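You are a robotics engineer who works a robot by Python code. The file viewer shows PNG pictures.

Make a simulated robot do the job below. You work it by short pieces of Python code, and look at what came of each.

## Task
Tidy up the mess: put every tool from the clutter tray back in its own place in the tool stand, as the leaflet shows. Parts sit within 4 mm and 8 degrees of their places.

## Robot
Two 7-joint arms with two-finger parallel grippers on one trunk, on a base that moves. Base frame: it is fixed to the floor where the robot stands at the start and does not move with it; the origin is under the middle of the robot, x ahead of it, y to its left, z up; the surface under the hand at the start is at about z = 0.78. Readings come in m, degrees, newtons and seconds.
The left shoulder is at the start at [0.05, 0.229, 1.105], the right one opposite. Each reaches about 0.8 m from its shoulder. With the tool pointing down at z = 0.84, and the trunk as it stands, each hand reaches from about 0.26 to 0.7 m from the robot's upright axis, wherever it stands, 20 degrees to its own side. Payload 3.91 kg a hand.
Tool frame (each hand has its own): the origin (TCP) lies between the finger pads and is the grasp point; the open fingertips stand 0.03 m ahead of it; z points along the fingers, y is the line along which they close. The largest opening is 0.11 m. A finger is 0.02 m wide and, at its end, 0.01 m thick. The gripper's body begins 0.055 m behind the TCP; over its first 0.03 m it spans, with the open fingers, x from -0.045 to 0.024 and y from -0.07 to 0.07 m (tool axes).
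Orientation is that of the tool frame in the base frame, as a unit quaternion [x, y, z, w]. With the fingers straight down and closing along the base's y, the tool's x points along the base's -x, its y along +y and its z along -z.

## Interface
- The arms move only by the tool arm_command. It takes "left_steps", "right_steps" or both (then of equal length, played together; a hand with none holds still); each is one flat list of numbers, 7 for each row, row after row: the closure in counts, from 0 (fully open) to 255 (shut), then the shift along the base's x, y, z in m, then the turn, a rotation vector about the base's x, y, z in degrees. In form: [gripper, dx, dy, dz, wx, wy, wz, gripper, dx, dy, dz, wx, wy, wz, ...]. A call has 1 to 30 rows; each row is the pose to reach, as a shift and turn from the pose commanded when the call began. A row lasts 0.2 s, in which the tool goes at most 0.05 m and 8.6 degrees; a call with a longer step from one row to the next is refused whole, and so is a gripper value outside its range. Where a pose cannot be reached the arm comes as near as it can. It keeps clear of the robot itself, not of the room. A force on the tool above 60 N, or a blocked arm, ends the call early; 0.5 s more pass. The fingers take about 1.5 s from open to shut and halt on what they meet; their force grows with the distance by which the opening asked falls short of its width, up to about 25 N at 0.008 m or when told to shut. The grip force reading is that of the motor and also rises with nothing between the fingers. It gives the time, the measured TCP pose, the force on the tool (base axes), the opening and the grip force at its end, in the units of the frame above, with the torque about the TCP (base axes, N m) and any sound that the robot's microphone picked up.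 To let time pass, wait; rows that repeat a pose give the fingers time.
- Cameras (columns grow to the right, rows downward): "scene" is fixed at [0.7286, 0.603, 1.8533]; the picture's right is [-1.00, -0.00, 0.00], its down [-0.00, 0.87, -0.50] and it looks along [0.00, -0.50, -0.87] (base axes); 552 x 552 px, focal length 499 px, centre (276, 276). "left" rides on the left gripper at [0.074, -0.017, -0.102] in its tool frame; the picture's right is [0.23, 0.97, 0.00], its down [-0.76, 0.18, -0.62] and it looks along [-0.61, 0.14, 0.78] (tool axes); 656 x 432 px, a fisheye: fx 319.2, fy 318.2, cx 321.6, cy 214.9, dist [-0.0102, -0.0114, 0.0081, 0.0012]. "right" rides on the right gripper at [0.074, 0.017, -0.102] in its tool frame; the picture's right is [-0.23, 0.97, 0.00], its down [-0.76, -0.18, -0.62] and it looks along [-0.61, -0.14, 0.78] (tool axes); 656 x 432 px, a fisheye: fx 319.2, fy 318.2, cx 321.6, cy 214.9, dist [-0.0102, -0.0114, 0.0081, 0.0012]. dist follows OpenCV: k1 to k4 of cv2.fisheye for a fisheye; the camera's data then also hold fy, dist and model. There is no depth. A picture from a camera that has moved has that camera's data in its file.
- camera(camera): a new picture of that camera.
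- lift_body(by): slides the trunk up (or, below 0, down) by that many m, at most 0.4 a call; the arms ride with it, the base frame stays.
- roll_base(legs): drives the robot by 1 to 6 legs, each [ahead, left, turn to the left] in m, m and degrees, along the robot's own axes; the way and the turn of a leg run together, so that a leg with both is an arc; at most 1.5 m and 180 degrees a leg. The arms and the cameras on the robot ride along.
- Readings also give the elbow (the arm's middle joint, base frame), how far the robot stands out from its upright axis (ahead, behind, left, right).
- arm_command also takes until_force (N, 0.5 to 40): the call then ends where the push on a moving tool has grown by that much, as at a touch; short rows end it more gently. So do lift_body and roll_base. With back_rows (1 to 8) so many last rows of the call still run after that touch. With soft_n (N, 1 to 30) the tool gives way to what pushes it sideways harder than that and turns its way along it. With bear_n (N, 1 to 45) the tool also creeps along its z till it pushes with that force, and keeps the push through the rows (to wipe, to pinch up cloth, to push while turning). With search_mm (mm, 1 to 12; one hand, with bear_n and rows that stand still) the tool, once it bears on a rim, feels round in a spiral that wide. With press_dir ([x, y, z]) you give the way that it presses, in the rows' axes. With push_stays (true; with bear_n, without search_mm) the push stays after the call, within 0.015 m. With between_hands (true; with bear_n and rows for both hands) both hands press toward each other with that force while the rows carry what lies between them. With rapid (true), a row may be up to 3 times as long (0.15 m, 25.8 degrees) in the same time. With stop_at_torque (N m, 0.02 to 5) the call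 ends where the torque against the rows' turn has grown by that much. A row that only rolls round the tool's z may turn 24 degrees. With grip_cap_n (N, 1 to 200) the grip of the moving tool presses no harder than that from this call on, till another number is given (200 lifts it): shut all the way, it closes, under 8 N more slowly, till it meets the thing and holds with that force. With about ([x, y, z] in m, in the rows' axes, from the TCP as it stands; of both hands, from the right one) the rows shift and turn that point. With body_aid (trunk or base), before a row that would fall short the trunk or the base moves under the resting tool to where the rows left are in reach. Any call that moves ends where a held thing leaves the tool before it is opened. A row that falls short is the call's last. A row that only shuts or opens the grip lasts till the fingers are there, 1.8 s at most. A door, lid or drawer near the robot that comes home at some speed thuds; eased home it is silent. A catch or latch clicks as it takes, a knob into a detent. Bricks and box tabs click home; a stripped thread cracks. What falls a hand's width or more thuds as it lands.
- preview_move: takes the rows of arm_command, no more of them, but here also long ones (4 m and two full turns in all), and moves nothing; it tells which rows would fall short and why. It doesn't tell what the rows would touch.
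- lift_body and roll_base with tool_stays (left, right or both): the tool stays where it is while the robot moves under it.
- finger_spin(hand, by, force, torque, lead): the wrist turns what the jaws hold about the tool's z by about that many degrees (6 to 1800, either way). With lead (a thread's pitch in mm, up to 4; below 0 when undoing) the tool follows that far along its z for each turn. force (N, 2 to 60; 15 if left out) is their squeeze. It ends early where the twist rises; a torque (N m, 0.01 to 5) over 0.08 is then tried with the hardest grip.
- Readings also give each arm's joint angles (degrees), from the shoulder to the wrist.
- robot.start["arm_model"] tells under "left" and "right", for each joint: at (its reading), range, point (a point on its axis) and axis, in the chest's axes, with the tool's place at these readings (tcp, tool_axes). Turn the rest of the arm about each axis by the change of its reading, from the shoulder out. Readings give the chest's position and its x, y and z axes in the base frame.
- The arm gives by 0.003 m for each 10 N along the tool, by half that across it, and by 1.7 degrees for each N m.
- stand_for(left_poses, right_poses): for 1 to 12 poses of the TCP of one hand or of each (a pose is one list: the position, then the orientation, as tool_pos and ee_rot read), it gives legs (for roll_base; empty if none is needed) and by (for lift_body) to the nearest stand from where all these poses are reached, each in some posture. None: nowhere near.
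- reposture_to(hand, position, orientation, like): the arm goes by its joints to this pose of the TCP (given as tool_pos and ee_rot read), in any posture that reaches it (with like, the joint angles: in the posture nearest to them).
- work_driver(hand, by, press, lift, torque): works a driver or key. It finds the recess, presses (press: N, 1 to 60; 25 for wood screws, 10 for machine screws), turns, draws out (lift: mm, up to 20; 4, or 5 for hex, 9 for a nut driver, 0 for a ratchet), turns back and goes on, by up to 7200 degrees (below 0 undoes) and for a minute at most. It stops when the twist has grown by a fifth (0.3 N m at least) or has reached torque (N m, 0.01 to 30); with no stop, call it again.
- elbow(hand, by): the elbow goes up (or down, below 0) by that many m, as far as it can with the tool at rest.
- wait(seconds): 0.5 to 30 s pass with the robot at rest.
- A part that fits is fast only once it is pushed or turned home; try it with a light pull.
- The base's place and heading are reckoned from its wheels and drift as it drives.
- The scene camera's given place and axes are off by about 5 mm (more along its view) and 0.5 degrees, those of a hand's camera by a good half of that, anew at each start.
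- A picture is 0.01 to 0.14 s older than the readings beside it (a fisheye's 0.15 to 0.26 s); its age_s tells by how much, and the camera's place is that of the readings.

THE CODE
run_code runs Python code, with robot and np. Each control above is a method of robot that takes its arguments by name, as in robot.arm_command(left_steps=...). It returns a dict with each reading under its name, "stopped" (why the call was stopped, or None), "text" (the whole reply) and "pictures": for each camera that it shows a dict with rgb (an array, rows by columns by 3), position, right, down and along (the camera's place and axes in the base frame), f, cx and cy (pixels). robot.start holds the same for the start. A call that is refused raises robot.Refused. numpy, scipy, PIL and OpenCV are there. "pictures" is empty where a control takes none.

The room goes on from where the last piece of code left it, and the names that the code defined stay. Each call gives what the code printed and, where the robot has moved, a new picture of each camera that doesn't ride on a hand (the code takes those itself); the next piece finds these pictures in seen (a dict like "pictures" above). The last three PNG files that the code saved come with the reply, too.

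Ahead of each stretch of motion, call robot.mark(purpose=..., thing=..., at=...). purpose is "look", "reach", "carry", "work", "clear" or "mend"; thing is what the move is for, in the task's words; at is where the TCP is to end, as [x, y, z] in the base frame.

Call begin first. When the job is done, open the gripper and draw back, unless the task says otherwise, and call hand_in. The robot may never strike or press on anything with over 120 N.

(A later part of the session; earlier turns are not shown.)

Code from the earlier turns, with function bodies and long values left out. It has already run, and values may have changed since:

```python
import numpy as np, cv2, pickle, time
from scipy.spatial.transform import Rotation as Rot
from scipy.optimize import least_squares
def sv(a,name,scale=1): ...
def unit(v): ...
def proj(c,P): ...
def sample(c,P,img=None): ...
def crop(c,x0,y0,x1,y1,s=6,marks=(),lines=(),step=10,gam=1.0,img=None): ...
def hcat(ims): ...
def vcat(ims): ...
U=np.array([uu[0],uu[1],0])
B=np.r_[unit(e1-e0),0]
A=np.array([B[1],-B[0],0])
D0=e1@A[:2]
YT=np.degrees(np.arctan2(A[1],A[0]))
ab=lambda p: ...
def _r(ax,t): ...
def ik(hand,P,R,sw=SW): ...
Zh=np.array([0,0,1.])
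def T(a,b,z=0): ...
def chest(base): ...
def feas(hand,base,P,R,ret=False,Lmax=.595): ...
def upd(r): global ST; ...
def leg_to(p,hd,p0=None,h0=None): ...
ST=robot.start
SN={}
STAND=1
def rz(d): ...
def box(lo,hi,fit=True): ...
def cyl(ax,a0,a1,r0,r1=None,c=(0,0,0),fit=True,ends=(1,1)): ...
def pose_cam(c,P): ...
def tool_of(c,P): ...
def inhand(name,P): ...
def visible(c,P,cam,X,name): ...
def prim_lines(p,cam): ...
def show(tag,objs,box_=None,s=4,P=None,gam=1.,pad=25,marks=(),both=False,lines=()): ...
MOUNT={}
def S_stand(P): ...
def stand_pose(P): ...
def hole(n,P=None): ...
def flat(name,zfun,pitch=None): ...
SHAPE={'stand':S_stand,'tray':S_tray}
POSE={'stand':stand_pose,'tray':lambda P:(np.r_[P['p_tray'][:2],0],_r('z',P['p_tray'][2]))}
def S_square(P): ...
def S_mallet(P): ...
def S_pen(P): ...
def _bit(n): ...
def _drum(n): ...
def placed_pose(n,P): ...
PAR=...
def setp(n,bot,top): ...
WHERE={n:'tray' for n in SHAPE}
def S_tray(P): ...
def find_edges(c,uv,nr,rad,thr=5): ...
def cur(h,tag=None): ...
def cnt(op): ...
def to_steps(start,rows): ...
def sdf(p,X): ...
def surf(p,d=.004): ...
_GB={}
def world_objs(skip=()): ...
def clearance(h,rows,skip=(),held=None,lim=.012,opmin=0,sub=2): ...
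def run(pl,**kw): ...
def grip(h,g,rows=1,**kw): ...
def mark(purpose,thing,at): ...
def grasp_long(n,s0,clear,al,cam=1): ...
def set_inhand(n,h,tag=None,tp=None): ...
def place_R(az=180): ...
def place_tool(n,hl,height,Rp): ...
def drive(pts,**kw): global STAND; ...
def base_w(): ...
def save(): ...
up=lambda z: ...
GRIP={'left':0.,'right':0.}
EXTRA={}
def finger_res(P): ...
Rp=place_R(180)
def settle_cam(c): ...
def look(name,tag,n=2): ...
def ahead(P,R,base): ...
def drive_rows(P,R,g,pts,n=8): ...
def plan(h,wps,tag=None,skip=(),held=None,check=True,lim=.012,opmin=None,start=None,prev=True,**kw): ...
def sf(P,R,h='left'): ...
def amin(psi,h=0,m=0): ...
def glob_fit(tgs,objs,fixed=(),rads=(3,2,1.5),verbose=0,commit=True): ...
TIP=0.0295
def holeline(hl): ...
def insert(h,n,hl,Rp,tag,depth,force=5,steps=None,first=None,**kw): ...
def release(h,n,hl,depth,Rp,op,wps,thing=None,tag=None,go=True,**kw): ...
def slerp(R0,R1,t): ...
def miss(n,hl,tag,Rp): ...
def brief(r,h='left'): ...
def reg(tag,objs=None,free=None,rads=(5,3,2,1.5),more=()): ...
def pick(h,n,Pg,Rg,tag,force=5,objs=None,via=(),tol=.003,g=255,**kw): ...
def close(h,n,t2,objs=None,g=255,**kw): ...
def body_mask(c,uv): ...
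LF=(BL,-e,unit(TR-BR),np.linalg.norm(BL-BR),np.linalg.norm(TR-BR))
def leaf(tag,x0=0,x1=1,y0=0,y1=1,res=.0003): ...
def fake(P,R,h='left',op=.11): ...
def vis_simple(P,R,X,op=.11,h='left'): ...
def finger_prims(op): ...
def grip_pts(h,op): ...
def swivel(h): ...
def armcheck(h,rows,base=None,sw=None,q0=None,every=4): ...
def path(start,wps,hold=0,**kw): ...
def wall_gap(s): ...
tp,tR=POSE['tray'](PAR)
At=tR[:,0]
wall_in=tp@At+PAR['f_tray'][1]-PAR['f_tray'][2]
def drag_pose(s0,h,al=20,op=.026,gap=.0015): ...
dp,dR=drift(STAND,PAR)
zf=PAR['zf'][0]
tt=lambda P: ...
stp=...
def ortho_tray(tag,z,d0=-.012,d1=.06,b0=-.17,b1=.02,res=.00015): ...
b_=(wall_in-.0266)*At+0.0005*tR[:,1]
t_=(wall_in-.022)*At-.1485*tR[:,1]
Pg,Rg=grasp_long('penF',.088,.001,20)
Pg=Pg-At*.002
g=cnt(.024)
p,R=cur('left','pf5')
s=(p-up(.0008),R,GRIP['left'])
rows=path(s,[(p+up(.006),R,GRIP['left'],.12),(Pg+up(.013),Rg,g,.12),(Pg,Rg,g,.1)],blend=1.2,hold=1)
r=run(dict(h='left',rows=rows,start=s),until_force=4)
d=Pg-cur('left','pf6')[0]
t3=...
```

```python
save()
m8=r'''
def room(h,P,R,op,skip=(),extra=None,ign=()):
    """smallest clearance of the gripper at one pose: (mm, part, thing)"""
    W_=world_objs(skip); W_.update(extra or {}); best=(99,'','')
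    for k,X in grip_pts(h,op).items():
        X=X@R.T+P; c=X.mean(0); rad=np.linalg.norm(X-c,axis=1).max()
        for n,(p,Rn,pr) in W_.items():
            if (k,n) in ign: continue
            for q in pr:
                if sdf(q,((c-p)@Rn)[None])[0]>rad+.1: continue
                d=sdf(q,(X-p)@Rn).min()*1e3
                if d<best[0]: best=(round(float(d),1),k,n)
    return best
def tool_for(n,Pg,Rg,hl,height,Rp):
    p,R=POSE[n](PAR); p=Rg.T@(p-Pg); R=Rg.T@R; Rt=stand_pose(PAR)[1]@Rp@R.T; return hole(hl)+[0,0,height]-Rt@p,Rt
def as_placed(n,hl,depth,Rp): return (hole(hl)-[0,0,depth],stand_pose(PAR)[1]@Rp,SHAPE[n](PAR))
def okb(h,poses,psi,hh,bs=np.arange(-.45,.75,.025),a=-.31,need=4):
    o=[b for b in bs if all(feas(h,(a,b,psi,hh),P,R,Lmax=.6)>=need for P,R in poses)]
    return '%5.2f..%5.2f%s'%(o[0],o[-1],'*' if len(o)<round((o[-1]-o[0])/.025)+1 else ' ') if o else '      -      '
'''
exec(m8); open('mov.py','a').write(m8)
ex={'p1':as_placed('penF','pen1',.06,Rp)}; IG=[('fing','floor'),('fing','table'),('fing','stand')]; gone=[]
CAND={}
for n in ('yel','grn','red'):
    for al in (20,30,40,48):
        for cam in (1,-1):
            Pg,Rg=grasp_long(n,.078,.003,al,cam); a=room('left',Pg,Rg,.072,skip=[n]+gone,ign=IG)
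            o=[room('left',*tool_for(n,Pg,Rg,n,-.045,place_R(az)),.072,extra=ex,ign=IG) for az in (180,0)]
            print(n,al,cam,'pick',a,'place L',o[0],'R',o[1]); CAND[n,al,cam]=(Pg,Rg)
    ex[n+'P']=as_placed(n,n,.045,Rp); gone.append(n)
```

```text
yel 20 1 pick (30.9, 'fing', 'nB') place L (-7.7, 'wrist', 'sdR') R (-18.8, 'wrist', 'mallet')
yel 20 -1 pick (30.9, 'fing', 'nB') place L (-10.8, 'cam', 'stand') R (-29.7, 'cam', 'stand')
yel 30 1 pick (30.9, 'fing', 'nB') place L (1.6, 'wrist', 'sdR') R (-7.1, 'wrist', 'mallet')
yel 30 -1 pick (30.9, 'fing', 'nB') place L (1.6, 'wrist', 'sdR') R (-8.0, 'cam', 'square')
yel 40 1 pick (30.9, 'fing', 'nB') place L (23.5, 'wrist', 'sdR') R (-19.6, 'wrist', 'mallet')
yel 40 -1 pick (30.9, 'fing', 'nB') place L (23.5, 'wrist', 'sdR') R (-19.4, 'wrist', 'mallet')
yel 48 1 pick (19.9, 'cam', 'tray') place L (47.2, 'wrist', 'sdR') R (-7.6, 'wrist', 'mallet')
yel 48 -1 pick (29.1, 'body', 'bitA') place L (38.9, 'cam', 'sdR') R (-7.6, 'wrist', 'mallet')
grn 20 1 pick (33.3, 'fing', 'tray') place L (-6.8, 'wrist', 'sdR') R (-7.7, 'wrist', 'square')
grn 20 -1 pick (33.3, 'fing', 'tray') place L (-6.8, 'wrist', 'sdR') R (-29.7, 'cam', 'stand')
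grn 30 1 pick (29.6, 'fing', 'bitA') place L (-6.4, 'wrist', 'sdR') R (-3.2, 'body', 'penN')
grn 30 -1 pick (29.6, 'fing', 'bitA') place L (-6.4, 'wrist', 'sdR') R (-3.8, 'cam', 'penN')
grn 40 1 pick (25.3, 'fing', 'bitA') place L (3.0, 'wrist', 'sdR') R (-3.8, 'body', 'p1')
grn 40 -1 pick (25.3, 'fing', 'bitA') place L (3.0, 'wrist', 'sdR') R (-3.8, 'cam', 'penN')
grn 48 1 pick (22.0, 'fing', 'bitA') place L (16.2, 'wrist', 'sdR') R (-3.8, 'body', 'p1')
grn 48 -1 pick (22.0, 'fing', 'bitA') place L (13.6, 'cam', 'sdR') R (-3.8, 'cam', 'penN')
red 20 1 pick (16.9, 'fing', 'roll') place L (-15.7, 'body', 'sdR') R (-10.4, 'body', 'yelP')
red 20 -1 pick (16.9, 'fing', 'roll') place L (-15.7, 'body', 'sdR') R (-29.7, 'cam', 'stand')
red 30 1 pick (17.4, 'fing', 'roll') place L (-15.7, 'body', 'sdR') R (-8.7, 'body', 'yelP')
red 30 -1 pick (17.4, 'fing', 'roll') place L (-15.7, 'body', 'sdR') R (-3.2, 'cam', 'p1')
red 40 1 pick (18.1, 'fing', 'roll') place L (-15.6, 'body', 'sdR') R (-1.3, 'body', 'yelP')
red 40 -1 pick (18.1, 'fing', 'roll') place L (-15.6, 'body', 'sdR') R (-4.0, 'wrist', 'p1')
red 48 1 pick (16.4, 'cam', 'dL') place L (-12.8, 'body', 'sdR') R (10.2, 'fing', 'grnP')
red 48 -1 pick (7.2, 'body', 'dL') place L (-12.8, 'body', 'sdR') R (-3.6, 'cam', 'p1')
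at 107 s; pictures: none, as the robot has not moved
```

```python
def gl(tagh,tags_,box_,s):
    p,R=cur_tool=tool_of(SN[tagh],PAR); ls=[]
    for q in (box([-.024,-.058,-.125],[.024,.058,-.055]),box([-.045,-.02,-.12],[-.024,.02,-.07]),cyl(2,-.15,-.125,.042),cyl(2,-.235,-.15,.062)):
        ls+=[l@R.T+p for l in prim_lines(q,R.T@(pose_cam(SN[tags_],PAR)['position']-p))]
    Rm,pm=MOUNT['left']; ls+=[(l@Rm.T+pm)@R.T+p for l in prim_lines(box([-.017,-.017,-.034],[.017,.017,.003]),None)]
    return show(tags_,[],box_,s,lines=ls,both=True,gam=.7)
sv(vcat([gl('pf2','S15',(165,15,245,135),7),gl('lf1','S12',(90,245,200,375),6)]),'a.png')
ex={'p1':as_placed('penF','pen1',.06,Rp)}
POS={'pen1':[place_tool('penF','pen1',z,Rp) for z in (-.06,.03)]}
for n,al,az in (('yel',40,180),('grn',48,180),('red',48,0)):
    Pg,Rg=grasp_long(n,.08,.003,al,1); POS[n+'_pk']=[(Pg,Rg),(Pg+up(.07),Rg)]; POS[n+'_pl']=[tool_for(n,Pg,Rg,n,z,place_R(az)) for z in (-.045,.03)]
for hh in (.1,0,-.07):
    print('h',hh,'  psi -15 -30 -45 -60 -75')
    for k,v in POS.items(): print('%7s'%k,' | '.join(okb('left',v,psi,hh) for psi in (-15,-30,-45,-60,-75)))
```

```text
h 0.1   psi -15 -30 -45 -60 -75
   pen1  0.30.. 0.68  |  0.23.. 0.73  |  0.23.. 0.73  |  0.30.. 0.73  |  0.38.. 0.73 
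 yel_pk       -       | -0.17.. 0.15  | -0.22.. 0.30  | -0.20.. 0.40  | -0.15.. 0.48 
 yel_pl  0.23.. 0.73  |  0.20.. 0.73  |  0.23.. 0.73  |  0.35.. 0.73  |  0.45.. 0.73 
 grn_pk       -       |       -       |       -       |       -       |       -      
 grn_pl  0.28.. 0.73  |  0.23.. 0.73  |  0.28.. 0.73  |  0.40.. 0.73  |  0.50.. 0.73 
 red_pk -0.45.. 0.00  | -0.45.. 0.10  | -0.45.. 0.18  | -0.45.. 0.28  | -0.45.. 0.33 
 red_pl -0.02.. 0.43  | -0.05.. 0.38  | -0.05.. 0.20  |  0.00.. 0.23  |  0.05.. 0.28 
h 0   psi -15 -30 -45 -60 -75
   pen1  0.20.. 0.73  |  0.18.. 0.73  |  0.25.. 0.73  |  0.33.. 0.73* |  0.68.. 0.73 
 yel_pk -0.15.. 0.05  | -0.25.. 0.25  | -0.27.. 0.35  | -0.25.. 0.45  | -0.20.. 0.53 
 yel_pl  0.20.. 0.73  |  0.15.. 0.73  |  0.33.. 0.73  |  0.43.. 0.73  |  0.65.. 0.73 
 grn_pk       -       |       -       |       -       |       -       |  0.20.. 0.30 
 grn_pl  0.23.. 0.73  |  0.20.. 0.73  |  0.40.. 0.73  |  0.50.. 0.73  |  0.73.. 0.73 
 red_pk -0.45.. 0.05  | -0.45.. 0.15  | -0.45.. 0.23  | -0.20.. 0.30  |  0.00.. 0.38 
 red_pl -0.05.. 0.28  | -0.07.. 0.18  | -0.07.. 0.10  | -0.02.. 0.13  |  0.08.. 0.15 
h -0.07   psi -15 -30 -45 -60 -75
   pen1  0.18.. 0.73  |  0.18.. 0.73  |  0.53.. 0.73  |  0.70.. 0.73  |       -      
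 yel_pk -0.20.. 0.10  | -0.27.. 0.28  | -0.30.. 0.38  | -0.27.. 0.48* |  0.28.. 0.53 
 yel_pl  0.20.. 0.73  |  0.20.. 0.73  |  0.50.. 0.73  |  0.70.. 0.73  |       -      
 grn_pk       -       |       -       |       -       |  0.13.. 0.28  |  0.13.. 0.40 
 grn_pl  0.23.. 0.73  |  0.28.. 0.73  |  0.50.. 0.73  |       -       |       -      
 red_pk -0.45.. 0.08  | -0.45.. 0.18  | -0.17.. 0.25  | -0.02.. 0.33  |  0.13.. 0.40 
 red_pl -0.05.. 0.23  | -0.07.. 0.08  | -0.05.. 0.03  |       -       |       -
at 107 s; pictures: a.png
```

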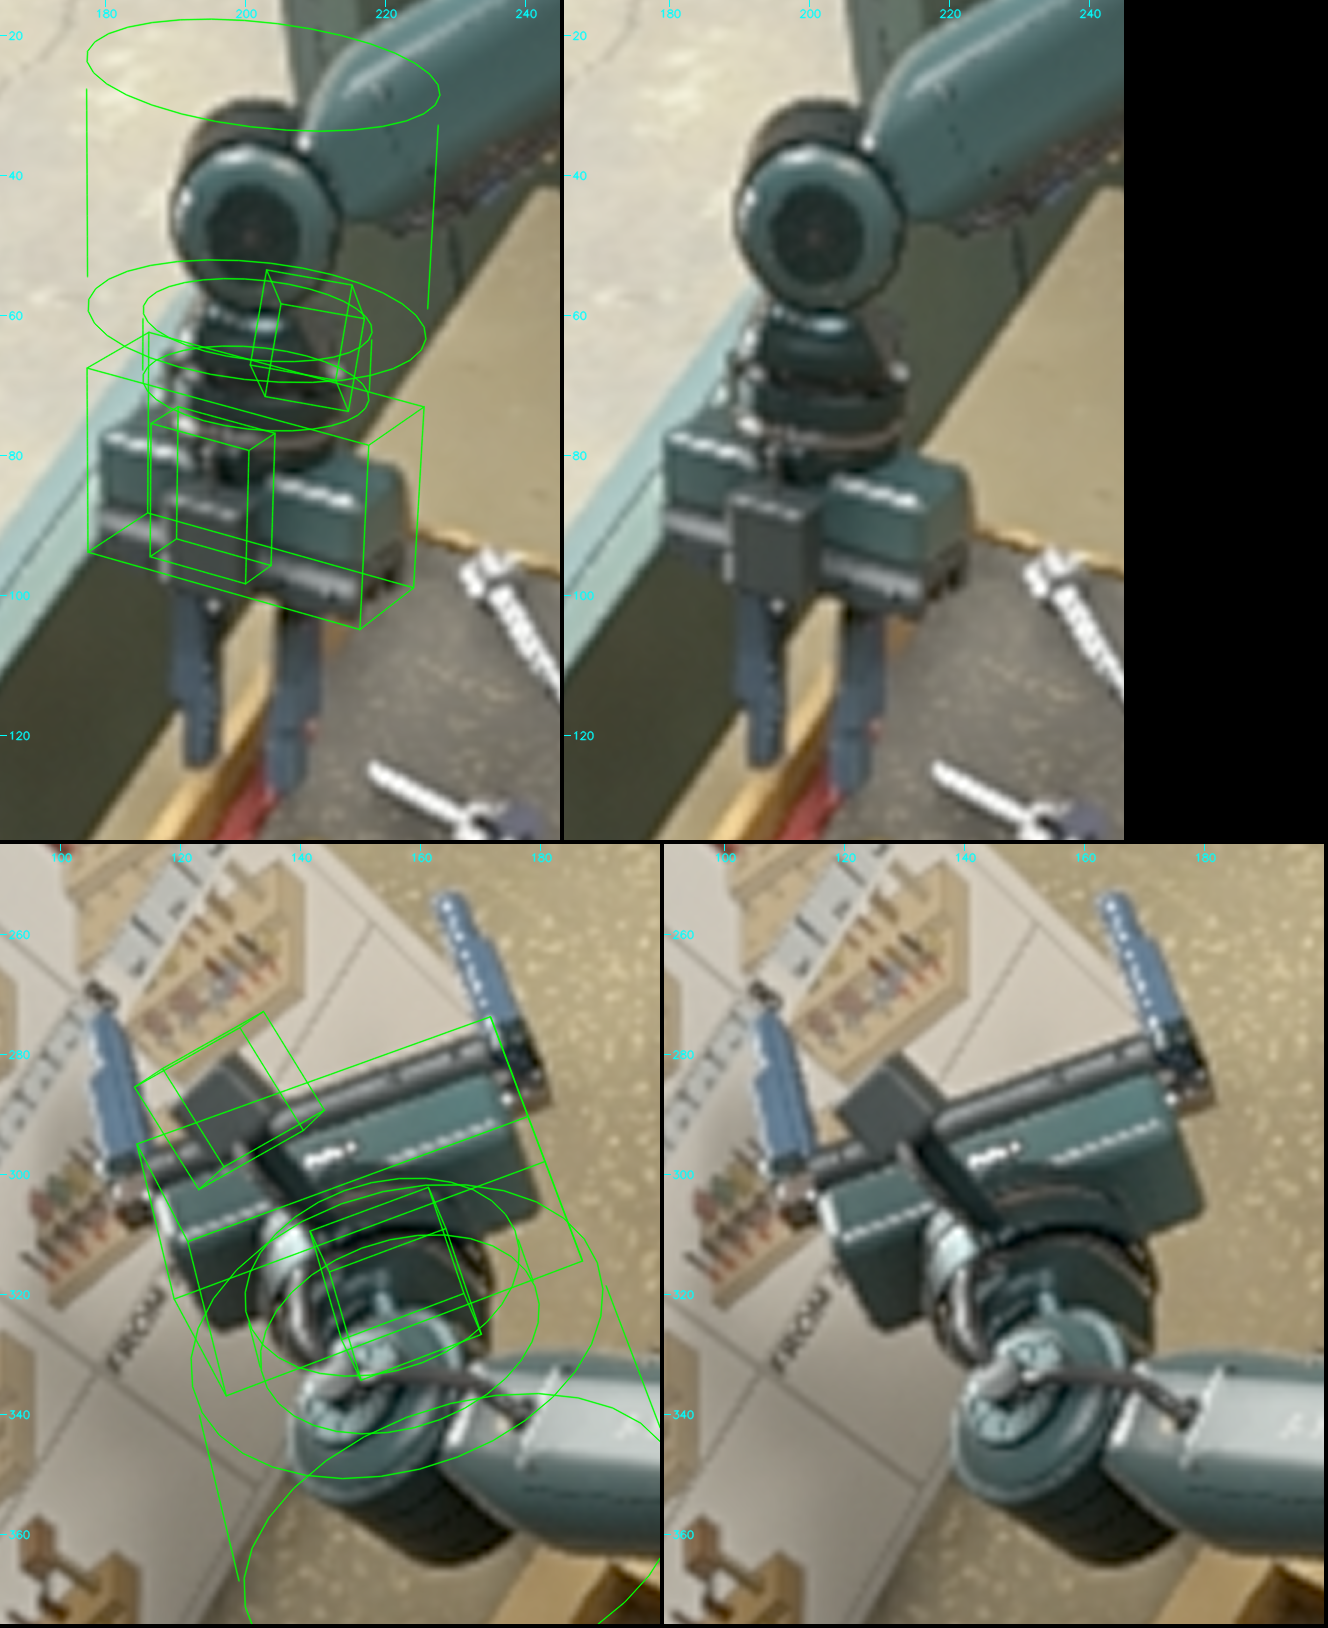

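```python
m9=r'''
def grip_pts(h,op):
    if ('n',h) not in _GB:
        Rm,pm=MOUNT[h]; rs=np.random.RandomState(1); sp=unit(rs.randn(500,3))*.054+[0,0,-.19]
        _GB['n',h]={'body':np.vstack([surf(box([-.024,-.057,-.105],[.024,.057,-.055]),.006),surf(box([-.046,-.018,-.102],[-.024,.018,-.06]),.006)]),
         'wrist':np.vstack([surf(cyl(2,-.16,-.105,.037),.008),sp]),
         'cam':np.vstack([surf(box([-.013,-.013,-.028],[.013,.013,.002]),.005)@Rm.T+pm,np.linspace(pm+[.01,0,-.02],[.035,0,-.14],10)])}
    f=np.vstack([surf(box([-.01,op/2,z0],[.01,op/2+th,z1])) for z0,z1,th in ((.002,TIP,.0107),(-.04,.002,.0155),(-.055,-.04,.019))])
    return dict(_GB['n',h],fing=np.vstack([f,f*[1,-1,1]]))
ARAD=np.r_[np.linspace(.036,.045,11),.064,.064,np.full(9,.047)]
def arm_room(h,base,El,Wr,W_):
    c,Rc=chest(base); S=np.array([.05,.229*(1 if h=='left' else -1),0]); t=np.linspace(0,1,12)[None,:,None]; u=np.linspace(0,1,10)[None,:,None]
    X=(np.concatenate([Wr+t*(El[:,None]-Wr),El[:,None]+u*(S-El[:,None])],1)@Rc.T+c); d=np.full(len(El),9.)
    for n,(p,Rn,pr) in W_.items():
        for q in pr: d=np.minimum(d,(sdf(q,((X-p)@Rn).reshape(-1,3)).reshape(len(El),-1)-ARAD).min(1))
    return d
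def tall(extra=None):
    W_=world_objs(); W_.update(extra or {}); o={}
    for n,(p,R,pr) in W_.items():
        if n=='stand': o[n]=(p,R,pr[:2])
        elif n in('wall','floor','tray') or WHERE.get(n)=='tray': continue
        else: o[n]=(p,R,pr)
    return o
def swtab(h,base,P,R,W_,sw=np.arange(0,181,15.)):
    """per swivel: best joint margin (deg) and the arm's room (mm)"""
    c,Rc=chest(base); r=ik(h,Rc.T@(P-c),Rc.T@R,np.radians(sw))
    if r is None: return None
    Q,El,Wr,_,mg=r; n=len(sw); return Q[0,3],mg.reshape(4,n).max(0),arm_room(h,base,El[:n],Wr,W_)*1e3
def okb(h,poses,psi,hh,W_,bs=np.arange(-.45,.66,.025),a=-.308,q4=26,rm=20):
    o=[]
    for b in bs:
        g=True
        for P,R in poses:
            t=swtab(h,(a,b,psi,hh),P,R,W_,np.array([65.,80,95,110,125]))
            g=t is not None and q4<t[0]<138 and (t[1]>5).sum()>=2 and t[2][t[1]>0].min()>rm
            if not g: break
        if g: o.append(b)
    return '%5.2f..%5.2f%s'%(o[0],o[-1],'*' if len(o)<round((o[-1]-o[0])/.025)+1 else ' ') if o else '      -      '
def armcheck(h,rows,base=None,sws=(70,95,120)):
    base=base or base_w(); W_=tall(); out=[]
    for i,(P,R,g) in enumerate(rows):
        t=swtab(h,base,P,R,W_,np.array(sws,float)); out.append(t[2] if t else np.full(len(sws),-999.))
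    out=np.array(out); print('arm room by swivel',sws,np.round(out.min(0)),'rows',out.argmin(0)+1,'swivel now %.0f'%swivel(h))
'''
exec(m9); open('mov.py','a').write(m9)
for n in ('sdR','sdY'): EXTRA[n][2][0].update(r0=.017,r1=.017)
Wt=tall(ex)
for hh in (.15,.1,0.03):
    print('h',hh,'  psi -15 -30 -45 -60 -75')
    for k,v in POS.items(): print('%7s'%k,' | '.join(okb('left',v,psi,hh,Wt) for psi in (-15,-30,-45,-60,-75)))
P_,R_=POS['grn_pk'][0]
for hh in (-.07,-.12):
  for b in (.05,.08,.11,.14,.17):
    t=swtab('left',(-.302,b,-77,hh),P_,R_,Wt); print(hh,b,t and (round(t[0]),np.round(t[1]),np.round(t[2])))
```

```text
h 0.15   psi -15 -30 -45 -60 -75
   pen1  0.35.. 0.35  |  0.28.. 0.33  |  0.25.. 0.33  |  0.28.. 0.38  |  0.33.. 0.43 
 yel_pk       -       | -0.10..-0.02  | -0.17..-0.02  | -0.17.. 0.00  | -0.12.. 0.05 
 yel_pl  0.25.. 0.65  |  0.20.. 0.48  |  0.20.. 0.45  |  0.23.. 0.50  |  0.45.. 0.55 
 grn_pk       -       |       -       |       -       |       -       |       -      
 grn_pl  0.28.. 0.65  |  0.23.. 0.65  |  0.23.. 0.65  |  0.28.. 0.65  |  0.50.. 0.65 
 red_pk -0.45..-0.05  | -0.45.. 0.08  | -0.45.. 0.15  | -0.45.. 0.23  | -0.45.. 0.30 
 red_pl  0.00.. 0.58  | -0.02.. 0.65  | -0.02.. 0.65* |  0.00.. 0.63  |  0.33.. 0.65 
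h 0.1   psi -15 -30 -45 -60 -75
   pen1  0.28.. 0.30  |  0.23.. 0.28  |  0.23.. 0.30  |  0.25.. 0.35  |       -      
 yel_pk       -       | -0.17..-0.07  | -0.22..-0.07  | -0.20..-0.05  | -0.17.. 0.03 
 yel_pl  0.23.. 0.40  |  0.18.. 0.35  |  0.18.. 0.35  |  0.23.. 0.40  |       -      
 grn_pk       -       |       -       |       -       |       -       |       -      
 grn_pl  0.25.. 0.65  |  0.20.. 0.65  |  0.23.. 0.65  |  0.25.. 0.65  |  0.55.. 0.65 
 red_pk -0.45.. 0.00  | -0.45.. 0.10  | -0.45.. 0.20  | -0.45.. 0.28* | -0.25.. 0.35*
 red_pl -0.02.. 0.60  | -0.05.. 0.65* | -0.05.. 0.65* | -0.02.. 0.58  |  0.40.. 0.65 
h 0.03   psi -15 -30 -45 -60 -75
   pen1  0.23.. 0.25  |  0.18.. 0.25  |  0.18.. 0.28  |  0.23.. 0.33  |       -      
 yel_pk -0.12..-0.05  | -0.25..-0.10  | -0.27..-0.10  | -0.25..-0.05  | -0.20.. 0.00 
 yel_pl  0.20.. 0.28  |  0.15.. 0.28  |  0.15.. 0.30  |  0.20.. 0.33  |       -      
 grn_pk       -       |       -       |       -       |       -       |       -      
 grn_pl  0.23.. 0.65* |  0.20.. 0.65* |  0.20.. 0.30  |  0.23.. 0.35  |       -      
 red_pk -0.45.. 0.05  | -0.45.. 0.15  | -0.45.. 0.23* | -0.45..-0.02  | -0.20.. 0.03 
 red_pl -0.05.. 0.48  | -0.07.. 0.45* | -0.07.. 0.45  | -0.02.. 0.50  |  0.43.. 0.55 
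-0.07 0.05 None
-0.07 0.08 (25, array([23., 23., 23., 23., 23., 23., 23., 23., 19., 14.,  9.,  5.,  4.]), array([43., 36., 29., 21., 14.,  7.,  2., -0.,  1.,  5., 11., 18., 26.]))
-0.07 0.11 (34, array([25., 29., 32., 30., 32., 32., 32., 29., 26., 25., 26., 30., 32.]), array([ 32.,  21.,  16.,   5.,  -7., -22., -32., -32., -27., -17.,  -5.,   6.,  17.]))
-0.07 0.14 (39, array([25., 29., 34., 34., 33., 34., 32., 31., 31., 33., 37., 37., 37.]), array([ 12.,  -1.,  -3., -13., -23., -34., -52., -57., -54., -43., -25.,  -6.,   9.]))
-0.07 0.17 (43, array([26., 30., 36., 38., 30., 32., 31., 31., 34., 40., 41., 41., 41.]), array([ -6., -18., -15., -30., -43., -50., -52., -58., -64., -59., -38., -19.,  -2.]))
-0.12 0.05 (17, array([15., 15., 15., 15., 15., 15., 15., 15., 15., 15., 14.,  6., -1.]), array([52., 48., 44., 40., 36., 32., 29., 28., 27., 28., 31., 34., 38.]))
-0.12 0.08 (30, array([21., 24., 28., 28., 28., 28., 28., 28., 28., 28., 28., 28., 28.]), array([32., 21., 14., 13., 13.,  8., -2., -7., -4., -0.,  7., 16., 26.]))
-0.12 0.11 (38, array([20., 24., 29., 33., 34., 35., 36., 36., 36., 36., 36., 36., 36.]), array([ 12.,  -4., -14., -12.,  -9., -15., -26., -38., -34., -23.,  -8.,   4.,  17.]))
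-0.12 0.14 (43, array([21., 25., 30., 29., 34., 35., 36., 37., 38., 39., 39., 40., 40.]), array([ -6., -26., -35., -24., -30., -37., -40., -52., -57., -47., -29.,  -8.,   8.]))
-0.12 0.17 (46, array([21., 26., 32., 32., 35., 36., 37., 38., 39., 39., 39., 39., 38.]), array([-22., -45., -46., -36., -49., -47., -44., -53., -59., -64., -49., -24.,  -1.]))
at 107 s; pictures: none, as the robot has not moved
```

```python
Y2=(-.312,.265,-45); p0,R0_=cur('left',t3); Pc=p0+up(.29)-At*.02
pl=plan('left',[(p0+up(.07),R0_,255,.5),(Pc,R0_,255)],tag=t3,held='penF',lim=.02)
way=[(-.135,-.865,-15),(-.34,-.66,-15),Y2]
rows=drive_rows(Pc,R0_,255,way,n=12); clearance('left',rows,held='penF',opmin=.013,lim=.06); print(ab(rows[-1][0]))
```

```text
clear: held-floor -0.3@1, held-tape 1.5@4, fing-floor 2.3@1, fing-tray 5.0@1, held-table 7.8@1, fing-table 10.4@1, held-bitB 12.2@1, held-tray 17.8@1 (12 rows)
every row is in reach
clear: all over 60 mm (36 rows)
[0.333 0.756]
at 107 s; pictures: scene
```

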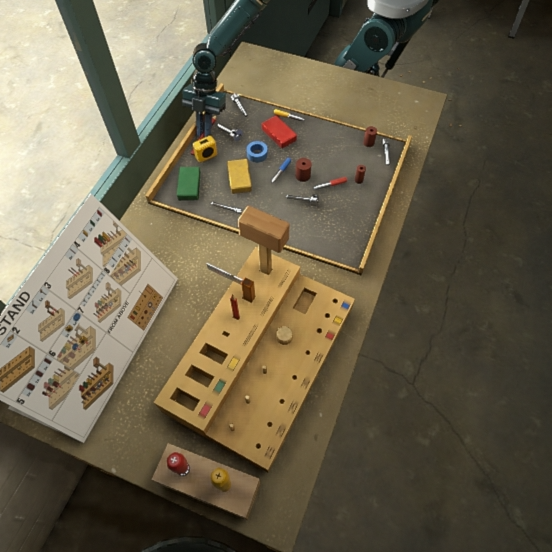

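```python
m10=r'''
def base_path(pts,n=20):
    b0=base_w(); p=T(*b0[:2]); hd=b0[2]+YT; out=[]
    for a,b,psi in pts:
        l=leg_to(T(a,b),psi+YT,p,hd)
        for t in (np.arange(n)+1)/n:
            th=np.radians(l[2])*t; d=np.array([l[0],l[1],0.])*t
            if abs(th)>1e-5: d=_r('z',th/2)@d*np.sin(th/2)/(th/2)
            q=p+rz(hd)@d; out.append((q@A-D0,q@B,hd+l[2]*t-YT))
        p,hd=T(a,b),psi+YT
    return np.array(out)
def drive_rows(P,R,g,pts,n=10):
    b0=base_w(); c0,R0=chest(b0); out=[]; bp=base_path(pts,n)
    print('base to bench min',np.hypot(np.maximum(-bp[:,0],0),np.maximum(-.525-bp[:,1],0)).min().round(3))
    for q in bp:
        c1,R1=chest(tuple(q)+(b0[3],)); M=R1@R0.T; out.append((c1+M@(P-c0),M@R,g))
    return out
'''
exec(m10); open('mov.py','a').write(m10)
Y2=(-.318,.265,-45); way[-1]=Y2
pl=plan('left',[(p0+up(.02)+At*.002-B*.004,R0_,255,.3),(p0+up(.09)+At*.002-B*.006,R0_,255,.6),(Pc,R0_,255)],tag=t3,held='penF',lim=.01,prev=False,blend=3)
rows=drive_rows(Pc,R0_,255,way,n=12); clearance('left',rows,held='penF',opmin=.013,lim=.06)
mark('carry','pencil',place_tool('penF','pen1',-.06,Rp)[0]); r=run(pl)
look('left','pf7',2); c=look('scene','S18',3)
if not r['stopped'] and r['left_opening']>.011:
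    drive(way); look('left','pf8',3); look('scene','S19',2)
    sv(show('pf8',['penF','stand'],(0,0,656,330),2.2),'a.png')
```

```text
clear: held-floor -0.4@1, held-tape 2.0@1, fing-floor 2.2@1, fing-tray 4.8@1, held-table 7.7@1 (12 rows)
base to bench min 0.315
clear: all over 60 mm (36 rows)
stop: None | t 109.9 pos [0.9404, -0.4412, 1.113] F [0.4, 0.2, -1.4] T [-0.02, -0.01, -0.01] open 0.0132 grip 24.9 q [68.3, 118.0, -67.6, 69.4, -98.7, 86.7, -120.1] chest z 1.2013
  off target mm [-3.6  1.   1.8] deg [-0.07  0.05  0.03]
legs [[-0.3981, -0.1349, 0.12], [-0.2511, 0.145, 0.0], [-0.4486, 0.8214, -30.0]]
stop None base (-0.331, 0.272, -43.0, 0.098) chest z 1.2018
   stops so far : 1
at 122 s; pictures: scene, a.png
```

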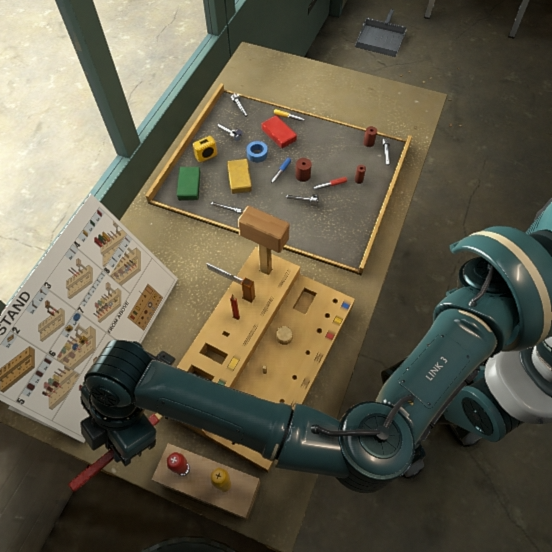

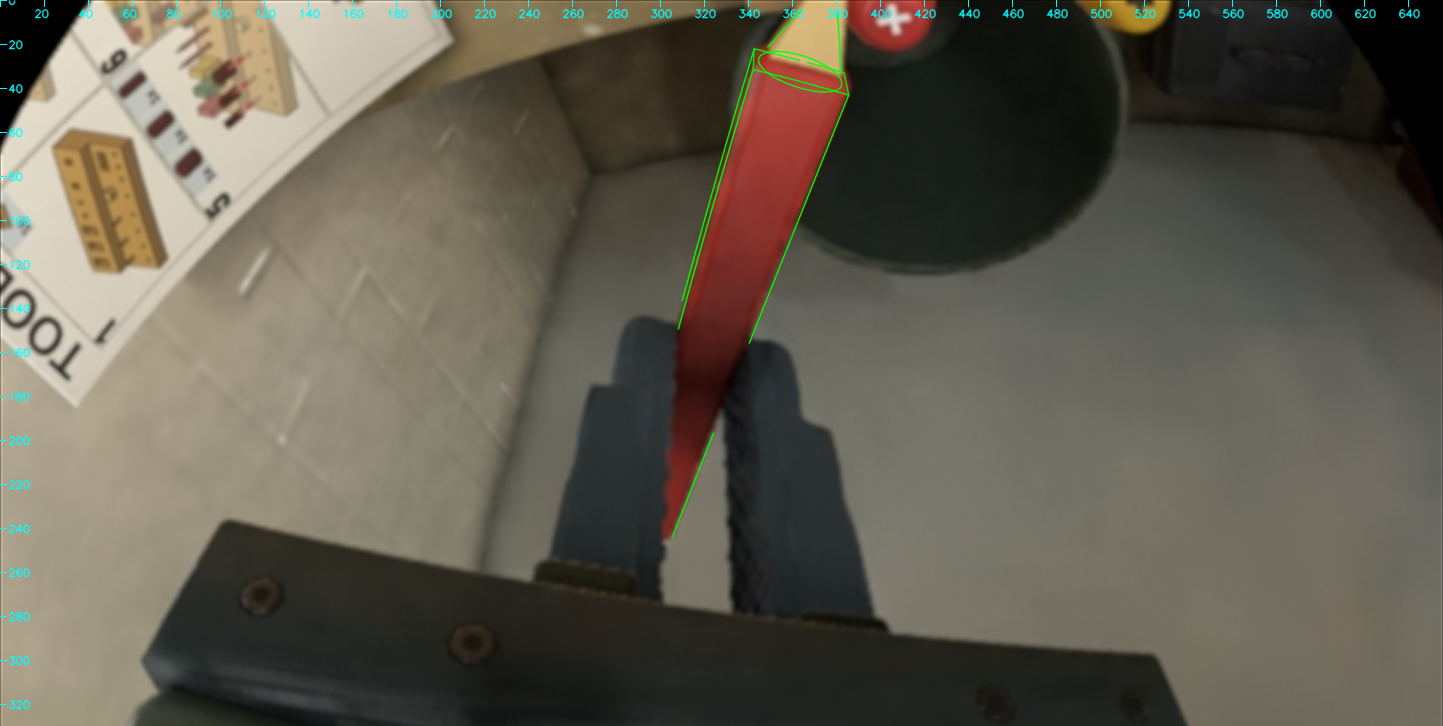

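```python
def fit_drift(obs):
    k='D%d'%STAND; x0=PAR[k].copy()
    def f(x):
        PAR[k]=x; return np.r_[np.concatenate([proj(pose_cam(SN[t],PAR),X() if callable(X) else X)-uv for t,X,uv in obs]),(x-x0)/[.02,.02,.02]]
    s=least_squares(f,x0,x_scale=.001); PAR[k]=s.x; print((s.x-x0)*1e3,np.round(s.fun[:-3],1),base_w())
sdR=EXTRA['sdR'][0]+up(.982)
def foot():
    tp,tR=cur('left','pf8'); return tp+tR@inhand('penF',PAR)[0]
fit_drift([('pf8',sdR,(405,7.5)),('pf8',LF[0]+LF[2]*LF[4],(34,185)),('pf8',LF[0],(206,18.5)),('S19',foot,(73,486.5))])
P1,R1=place_tool('penF','pen1',0.012,Rp); p0,R0_=cur('left')
pl=plan('left',[(P1+up(.12)-U*.09,slerp(R0_,R1,.7),255),(P1+up(.04)-U*.01,R1,255),(P1,R1,255,.5)],held='penF',lim=.04,hold=1)
armcheck('left',pl['rows']+[place_tool('penF','pen1',-.06,Rp)+(255,)])
print(swtab('left',base_w(),*place_tool('penF','pen1',-.06,Rp),tall()))
```

```text
[ -7.7519  10.4409 -16.6327] [ 0.2  2.1  2.3 -1.4 -2.1  0.6 -2.6  3.2] (-0.342, 0.278, -44.0, 0.098)
clear: held-stand 12.0@18, held-penN 34.6@18, fing-penN 35.5@18, wrist-sdR 39.6@18 (19 rows)
every row is in reach
arm room by swivel (70, 95, 120) [36. 34. 35.] rows [20 20 20] swivel now 93
(np.float64(39.8439010040407), array([ -8.346 ,  -3.4707,   1.689 ,   6.8052,  11.5865,  15.771 ,  19.1262,  21.4567,  22.6194,  22.5398,  21.2232,  14.4881, -11.8195]), array([45.9858, 43.9818, 42.0937, 40.1255, 37.3408, 35.3346, 34.2591, 34.2072, 35.1987, 37.1732, 40.0204, 43.525 , 45.5963]))
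at 122 s; pictures: scene
```

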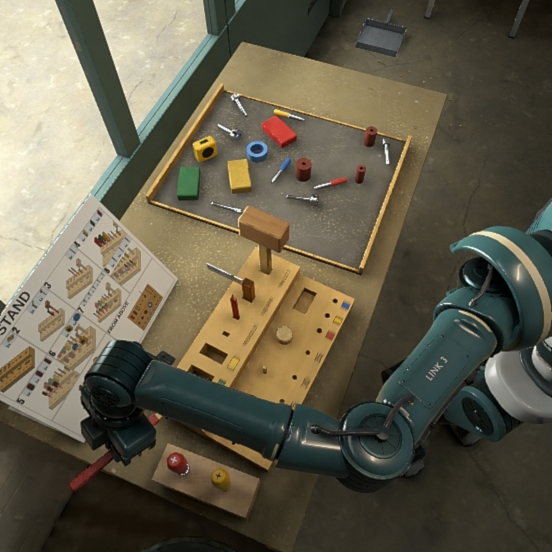

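```python
run(pl)
look('left','pf9',4); reg('pf9',free={'D5':[.01,.01,.02]},rads=(9,6,4,2),more=[('pf9','square'),('pf9','mallet')]); print(base_w())
reg('pf9',more=[('pf9','square')],rads=(2,1.5)); miss('penF','pen1','pf9',Rp)
sv(show('pf9',['penF','stand','square','mallet','penN'],(100,0,560,310),3.2,lines=holeline('pen1')),'a.png')
```

```text
stop: None | t 125.4 pos [0.8727, 0.231, 0.9632] F [0.0, 0.9, -0.5] T [0.01, 0.02, 0.0] open 0.0131 grip 25.4 q [87.1, 95.9, -131.0, 55.7, 6.0, 87.8, -126.4] chest z 1.2015
  off target mm [ 1.3 -1.2  3.4] deg [ 0.17 -0.22  0.14]
pf9/stand n152 0.18; pf9/tray n118 0.30; pf9/yel n89 0.44; pf9/grn n90 0.39; pf9/dS n3 1.57; pf9/dL n25 0.20; pf9/roll n18 0.22; pf9/tape n34 0.86; pf9/square n69 0.40; pf9/mallet n12 1.38
  D5 [ -7.1 -12.3 -12. ] +- [0.1 0.3 0.4]
(-0.335, 0.271, -43.3, 0.098)
pf9/stand n151 0.18; pf9/tray n110 0.26; pf9/yel n88 0.45; pf9/grn n90 0.40; pf9/dS n1 0.22; pf9/dL n25 0.15; pf9/roll n17 0.21; pf9/tape n31 0.81; pf9/square n61 0.36
  e_pf9 [-0.1 -0.  -0.3 -0.7  0.2  0.3] +- [0.2 0.2 0.3 0.6 0.6 0.4]
foot - hole (u,v,z) mm [ 0.45  5.77 14.87] turn deg [0.12 0.27 0.83]
at 125 s; pictures: scene, a.png
```

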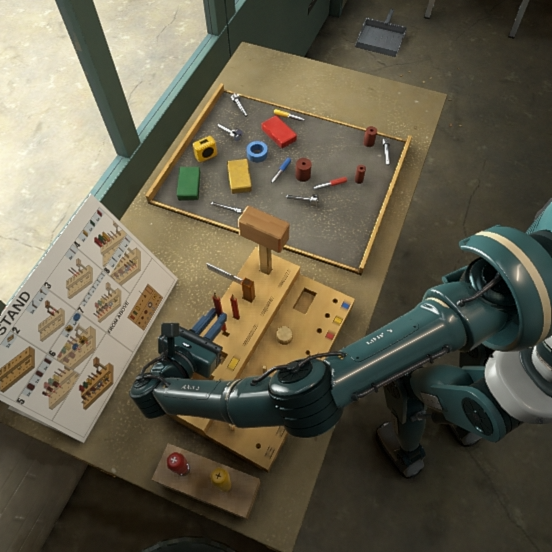

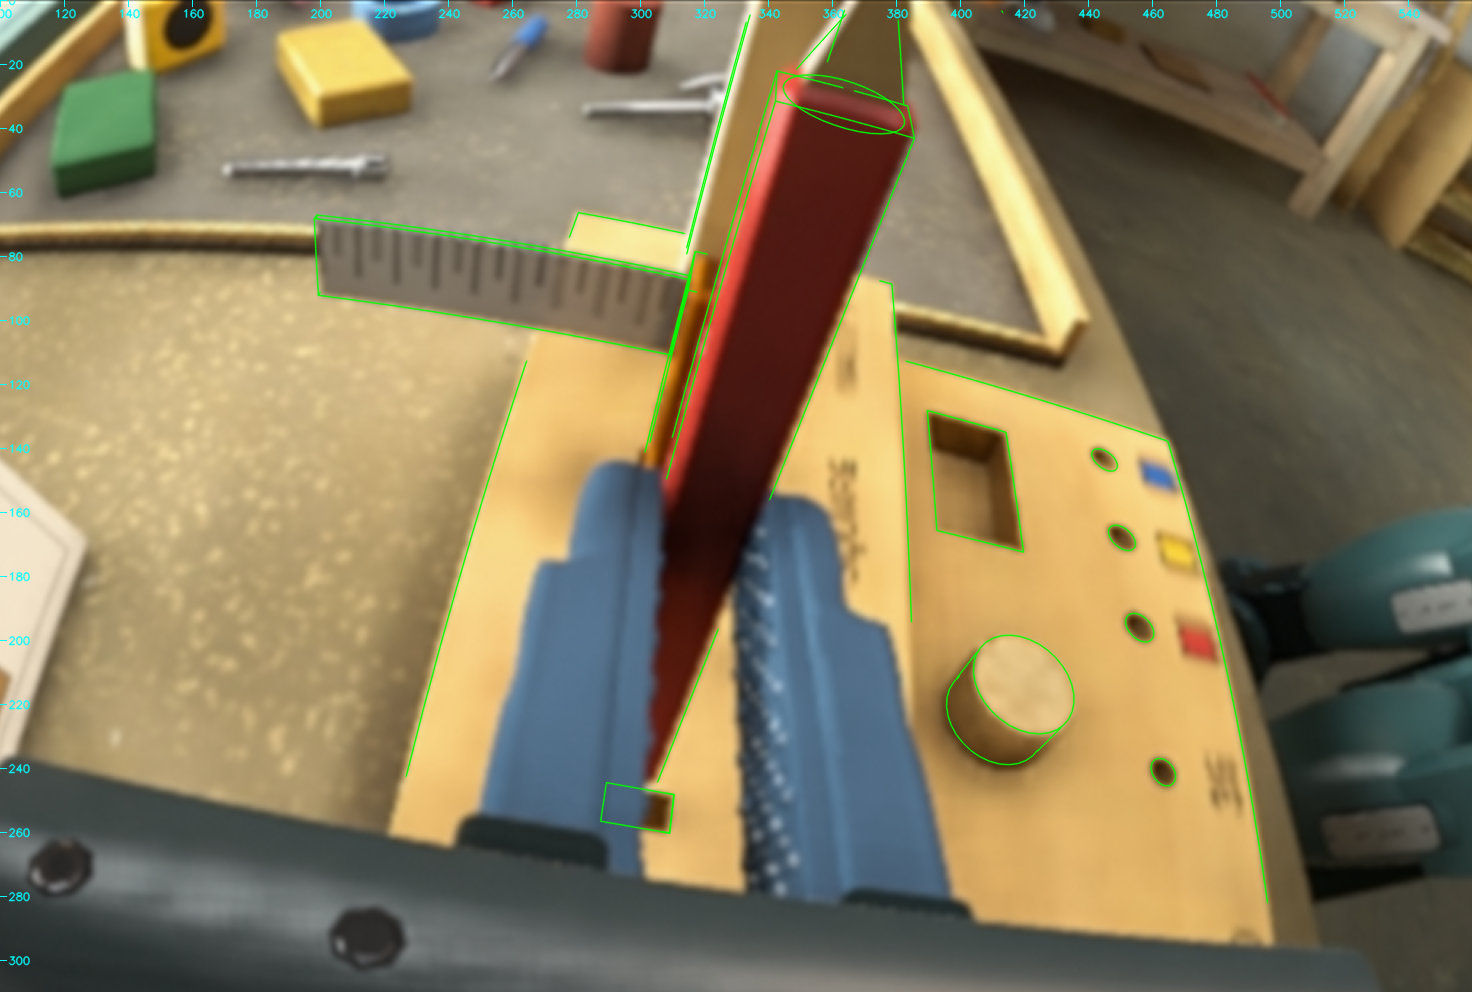

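```python
m11=r'''
def miss(n,hl,tag,Rp):
    tp,tR=tool_of(SN[tag],PAR); p,R=inhand(n,PAR); Rs=stand_pose(PAR)[1]; d=Rs.T@(tp+tR@p-hole(hl))
    print('foot - hole (u,v,z) mm',np.round(d*1e3,2),'turn deg',np.round(np.degrees(Rot.from_matrix(Rs.T@tR@R@Rp.T).as_rotvec()),2)); return d
def insert(h,n,hl,Rp,tag,depth,force=5,steps=None,**kw):
    s=cur(h,tag)+(GRIP[h],); h0=(s[0]+s[1]@inhand(n,PAR)[0]-hole(hl))[2]
    if steps is None:
        a=list(np.linspace(h0,0,max(int(np.ceil(h0/.003)),2)+1)[1:]); steps=a+[-.002,-.005]+list(np.arange(-.010,-depth+.006,-.005)); steps+=list(np.arange(steps[-1]-.003,-depth-.0046,-.002))
    rows=[place_tool(n,hl,z,Rp)+(GRIP[h],) for z in steps]; clearance(h,rows[::3]+rows[-1:],lim=.008,opmin=ST[h+'_opening'],sub=1)
    r=run(dict(h=h,rows=rows,start=s),until_force=force,**kw); p,R=cur(h); r['foot']=(p+R@inhand(n,PAR)[0]-hole(hl))[2]; print('foot height mm',round(r['foot']*1e3,1)); return r
def lineup(h,n,hl,Rp,tag,new,z=.005,more=()):
    P1,R1=place_tool(n,hl,z,Rp); pl=plan(h,[(P1,R1,GRIP[h],.35)],tag=tag,held=n,blend=2,prev=False,hold=1,lim=.006); run(pl)
    look(h,new,4); reg(new,rads=(4,2,1.5),more=[(new,m) for m in more]); return miss(n,hl,new,Rp)
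'''
exec(m11); open('mov.py','a').write(m11)
d=lineup('left','penF','pen1',Rp,'pf9','pf10',more=['square'])
if np.abs(d[:2]).max()<.0015:
    r=insert('left','penF','pen1',Rp,'pf10',.06,force=4)
    look('left','pf11',3); reg('pf11',more=[('pf11','square')]); miss('penF','pen1','pf11',Rp)
    sv(show('pf11',['penF','stand','square','mallet','penN'],(100,0,560,310),2.4),'a.png')
```

```text
clear: held-stand 5.0@3 (4 rows)
stop: None | t 126.4 pos [0.8683, 0.2352, 0.9501] F [-0.6, 0.9, -0.8] T [-0.01, -0.02, 0.02] open 0.0131 grip 25.5 q [83.9, 93.2, -134.4, 53.7, 11.0, 89.7, -130.4] chest z 1.2056
  off target mm [ 0.1  0.9 -2.7] deg [ 0.22  0.28 -0.09]
pf10/stand n146 0.15; pf10/tray n100 0.38; pf10/yel n87 0.47; pf10/grn n90 0.36; pf10/dS n1 1.58; pf10/dL n20 0.21; pf10/roll n6 0.38; pf10/tape n27 1.02; pf10/square n74 0.28
  e_pf10 [ 0.4 -1.2  2.4 -3.  -5.7  4.4] +- [0.2 0.2 0.2 0.6 0.6 0.5]
foot - hole (u,v,z) mm [0.1  0.39 5.  ] turn deg [-0.05  0.14  0.04]
clear: body-stand 1.6@7, fing-stand 5.6@7 (8 rows)
stop: stopped in row 5 (left hand): the force on the tool changed by as much as was asked; the c | t 127.8 pos [0.8664, 0.2363, 0.946] F [1.5, 0.3, 0.1] T [-0.01, -0.07, 0.01] open 0.0131 grip 25.2 q [82.3, 91.5, -136.5, 52.3, 14.6, 90.7, -132.9] chest z 1.2055
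  off target mm [-1.8  2.1 61.2] deg [-0.32  0.25 -0.18]
foot height mm -1.6
pf11/stand n148 0.20; pf11/tray n104 0.31; pf11/yel n83 0.38; pf11/grn n89 0.37; pf11/dS n4 0.72; pf11/dL n18 0.08; pf11/roll n4 0.22; pf11/tape n21 0.70; pf11/square n72 0.27
  e_pf11 [ 1.8 -1.6 -0.1 -0.8  0.8 -1.1] +- [0.2 0.2 0.2 0.6 0.6 0.4]
foot - hole (u,v,z) mm [-0.05 -0.36 -1.85] turn deg [-0.14 -0.39 -0.32]
at 128 s; pictures: scene, a.png
```

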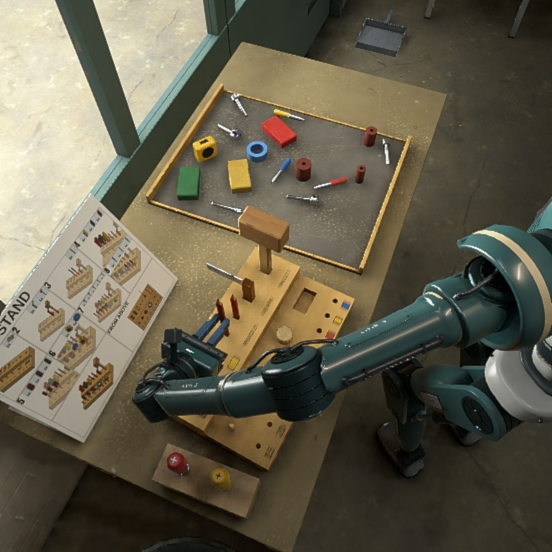

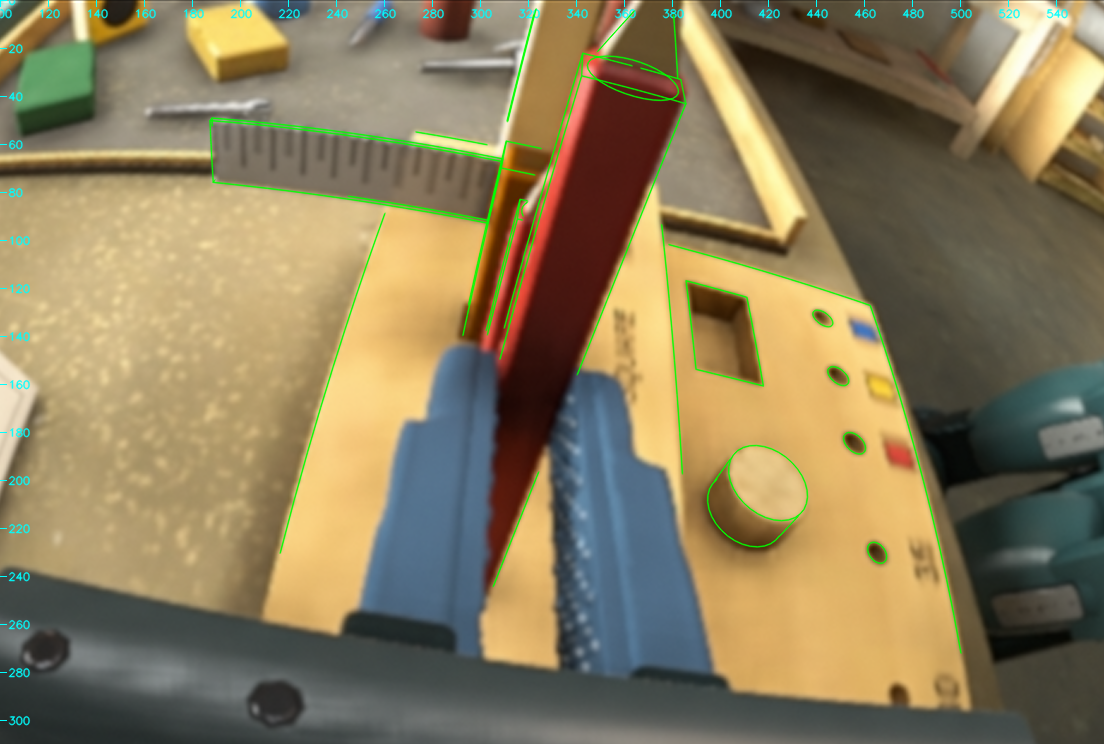

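```python
r=upd(robot.wait(seconds=0.5)); brief(r); print(r['left_mean force'])
look('left','pf12',4); reg('pf12',more=[('pf12','square')]); miss('penF','pen1','pf12',Rp)
c=look('scene','S20',4); c['where']['penF']='left'; c['mate']={'left':'pf12'}
Rs=stand_pose(PAR)[1]; print('F uvz',Rs.T@np.array(r['left_mean force']),'T',Rs.T@np.array(r['left_torque']))
sv(hcat([show('pf12',['penF','stand'],(285,215,330,275),12,lines=holeline('pen1')),crop(SN['pf12'],285,215,330,275,12),show('S20',['penF','stand'],(205,290,245,345),13,lines=holeline('pen1'))]),'a.png')
```

```text
stop: None | t 128.3 pos [0.8664, 0.2364, 0.9461] F [0.8, -0.3, 0.6] T [-0.04, -0.02, 0.03] open 0.0131 grip 25.3 q [82.3, 91.6, -136.5, 52.3, 14.6, 90.7, -132.9] chest z 1.2056
[0.62, -0.44, 0.29]
pf12/stand n145 0.17; pf12/tray n100 0.28; pf12/yel n83 0.44; pf12/grn n89 0.33; pf12/dS n4 0.84; pf12/dL n19 0.08; pf12/roll n4 0.28; pf12/tape n21 0.77; pf12/square n76 0.28
  e_pf12 [ 1.7 -1.5 -0.1 -0.9 -0.5 -0.4] +- [0.2 0.2 0.2 0.6 0.6 0.4]
foot - hole (u,v,z) mm [-0.13 -0.46 -1.78] turn deg [-0.08 -0.38 -0.28]
F uvz [0.106  0.7528 0.29  ] T [ 0.0361 -0.0263  0.03  ]
at 128 s; pictures: scene, a.png
```

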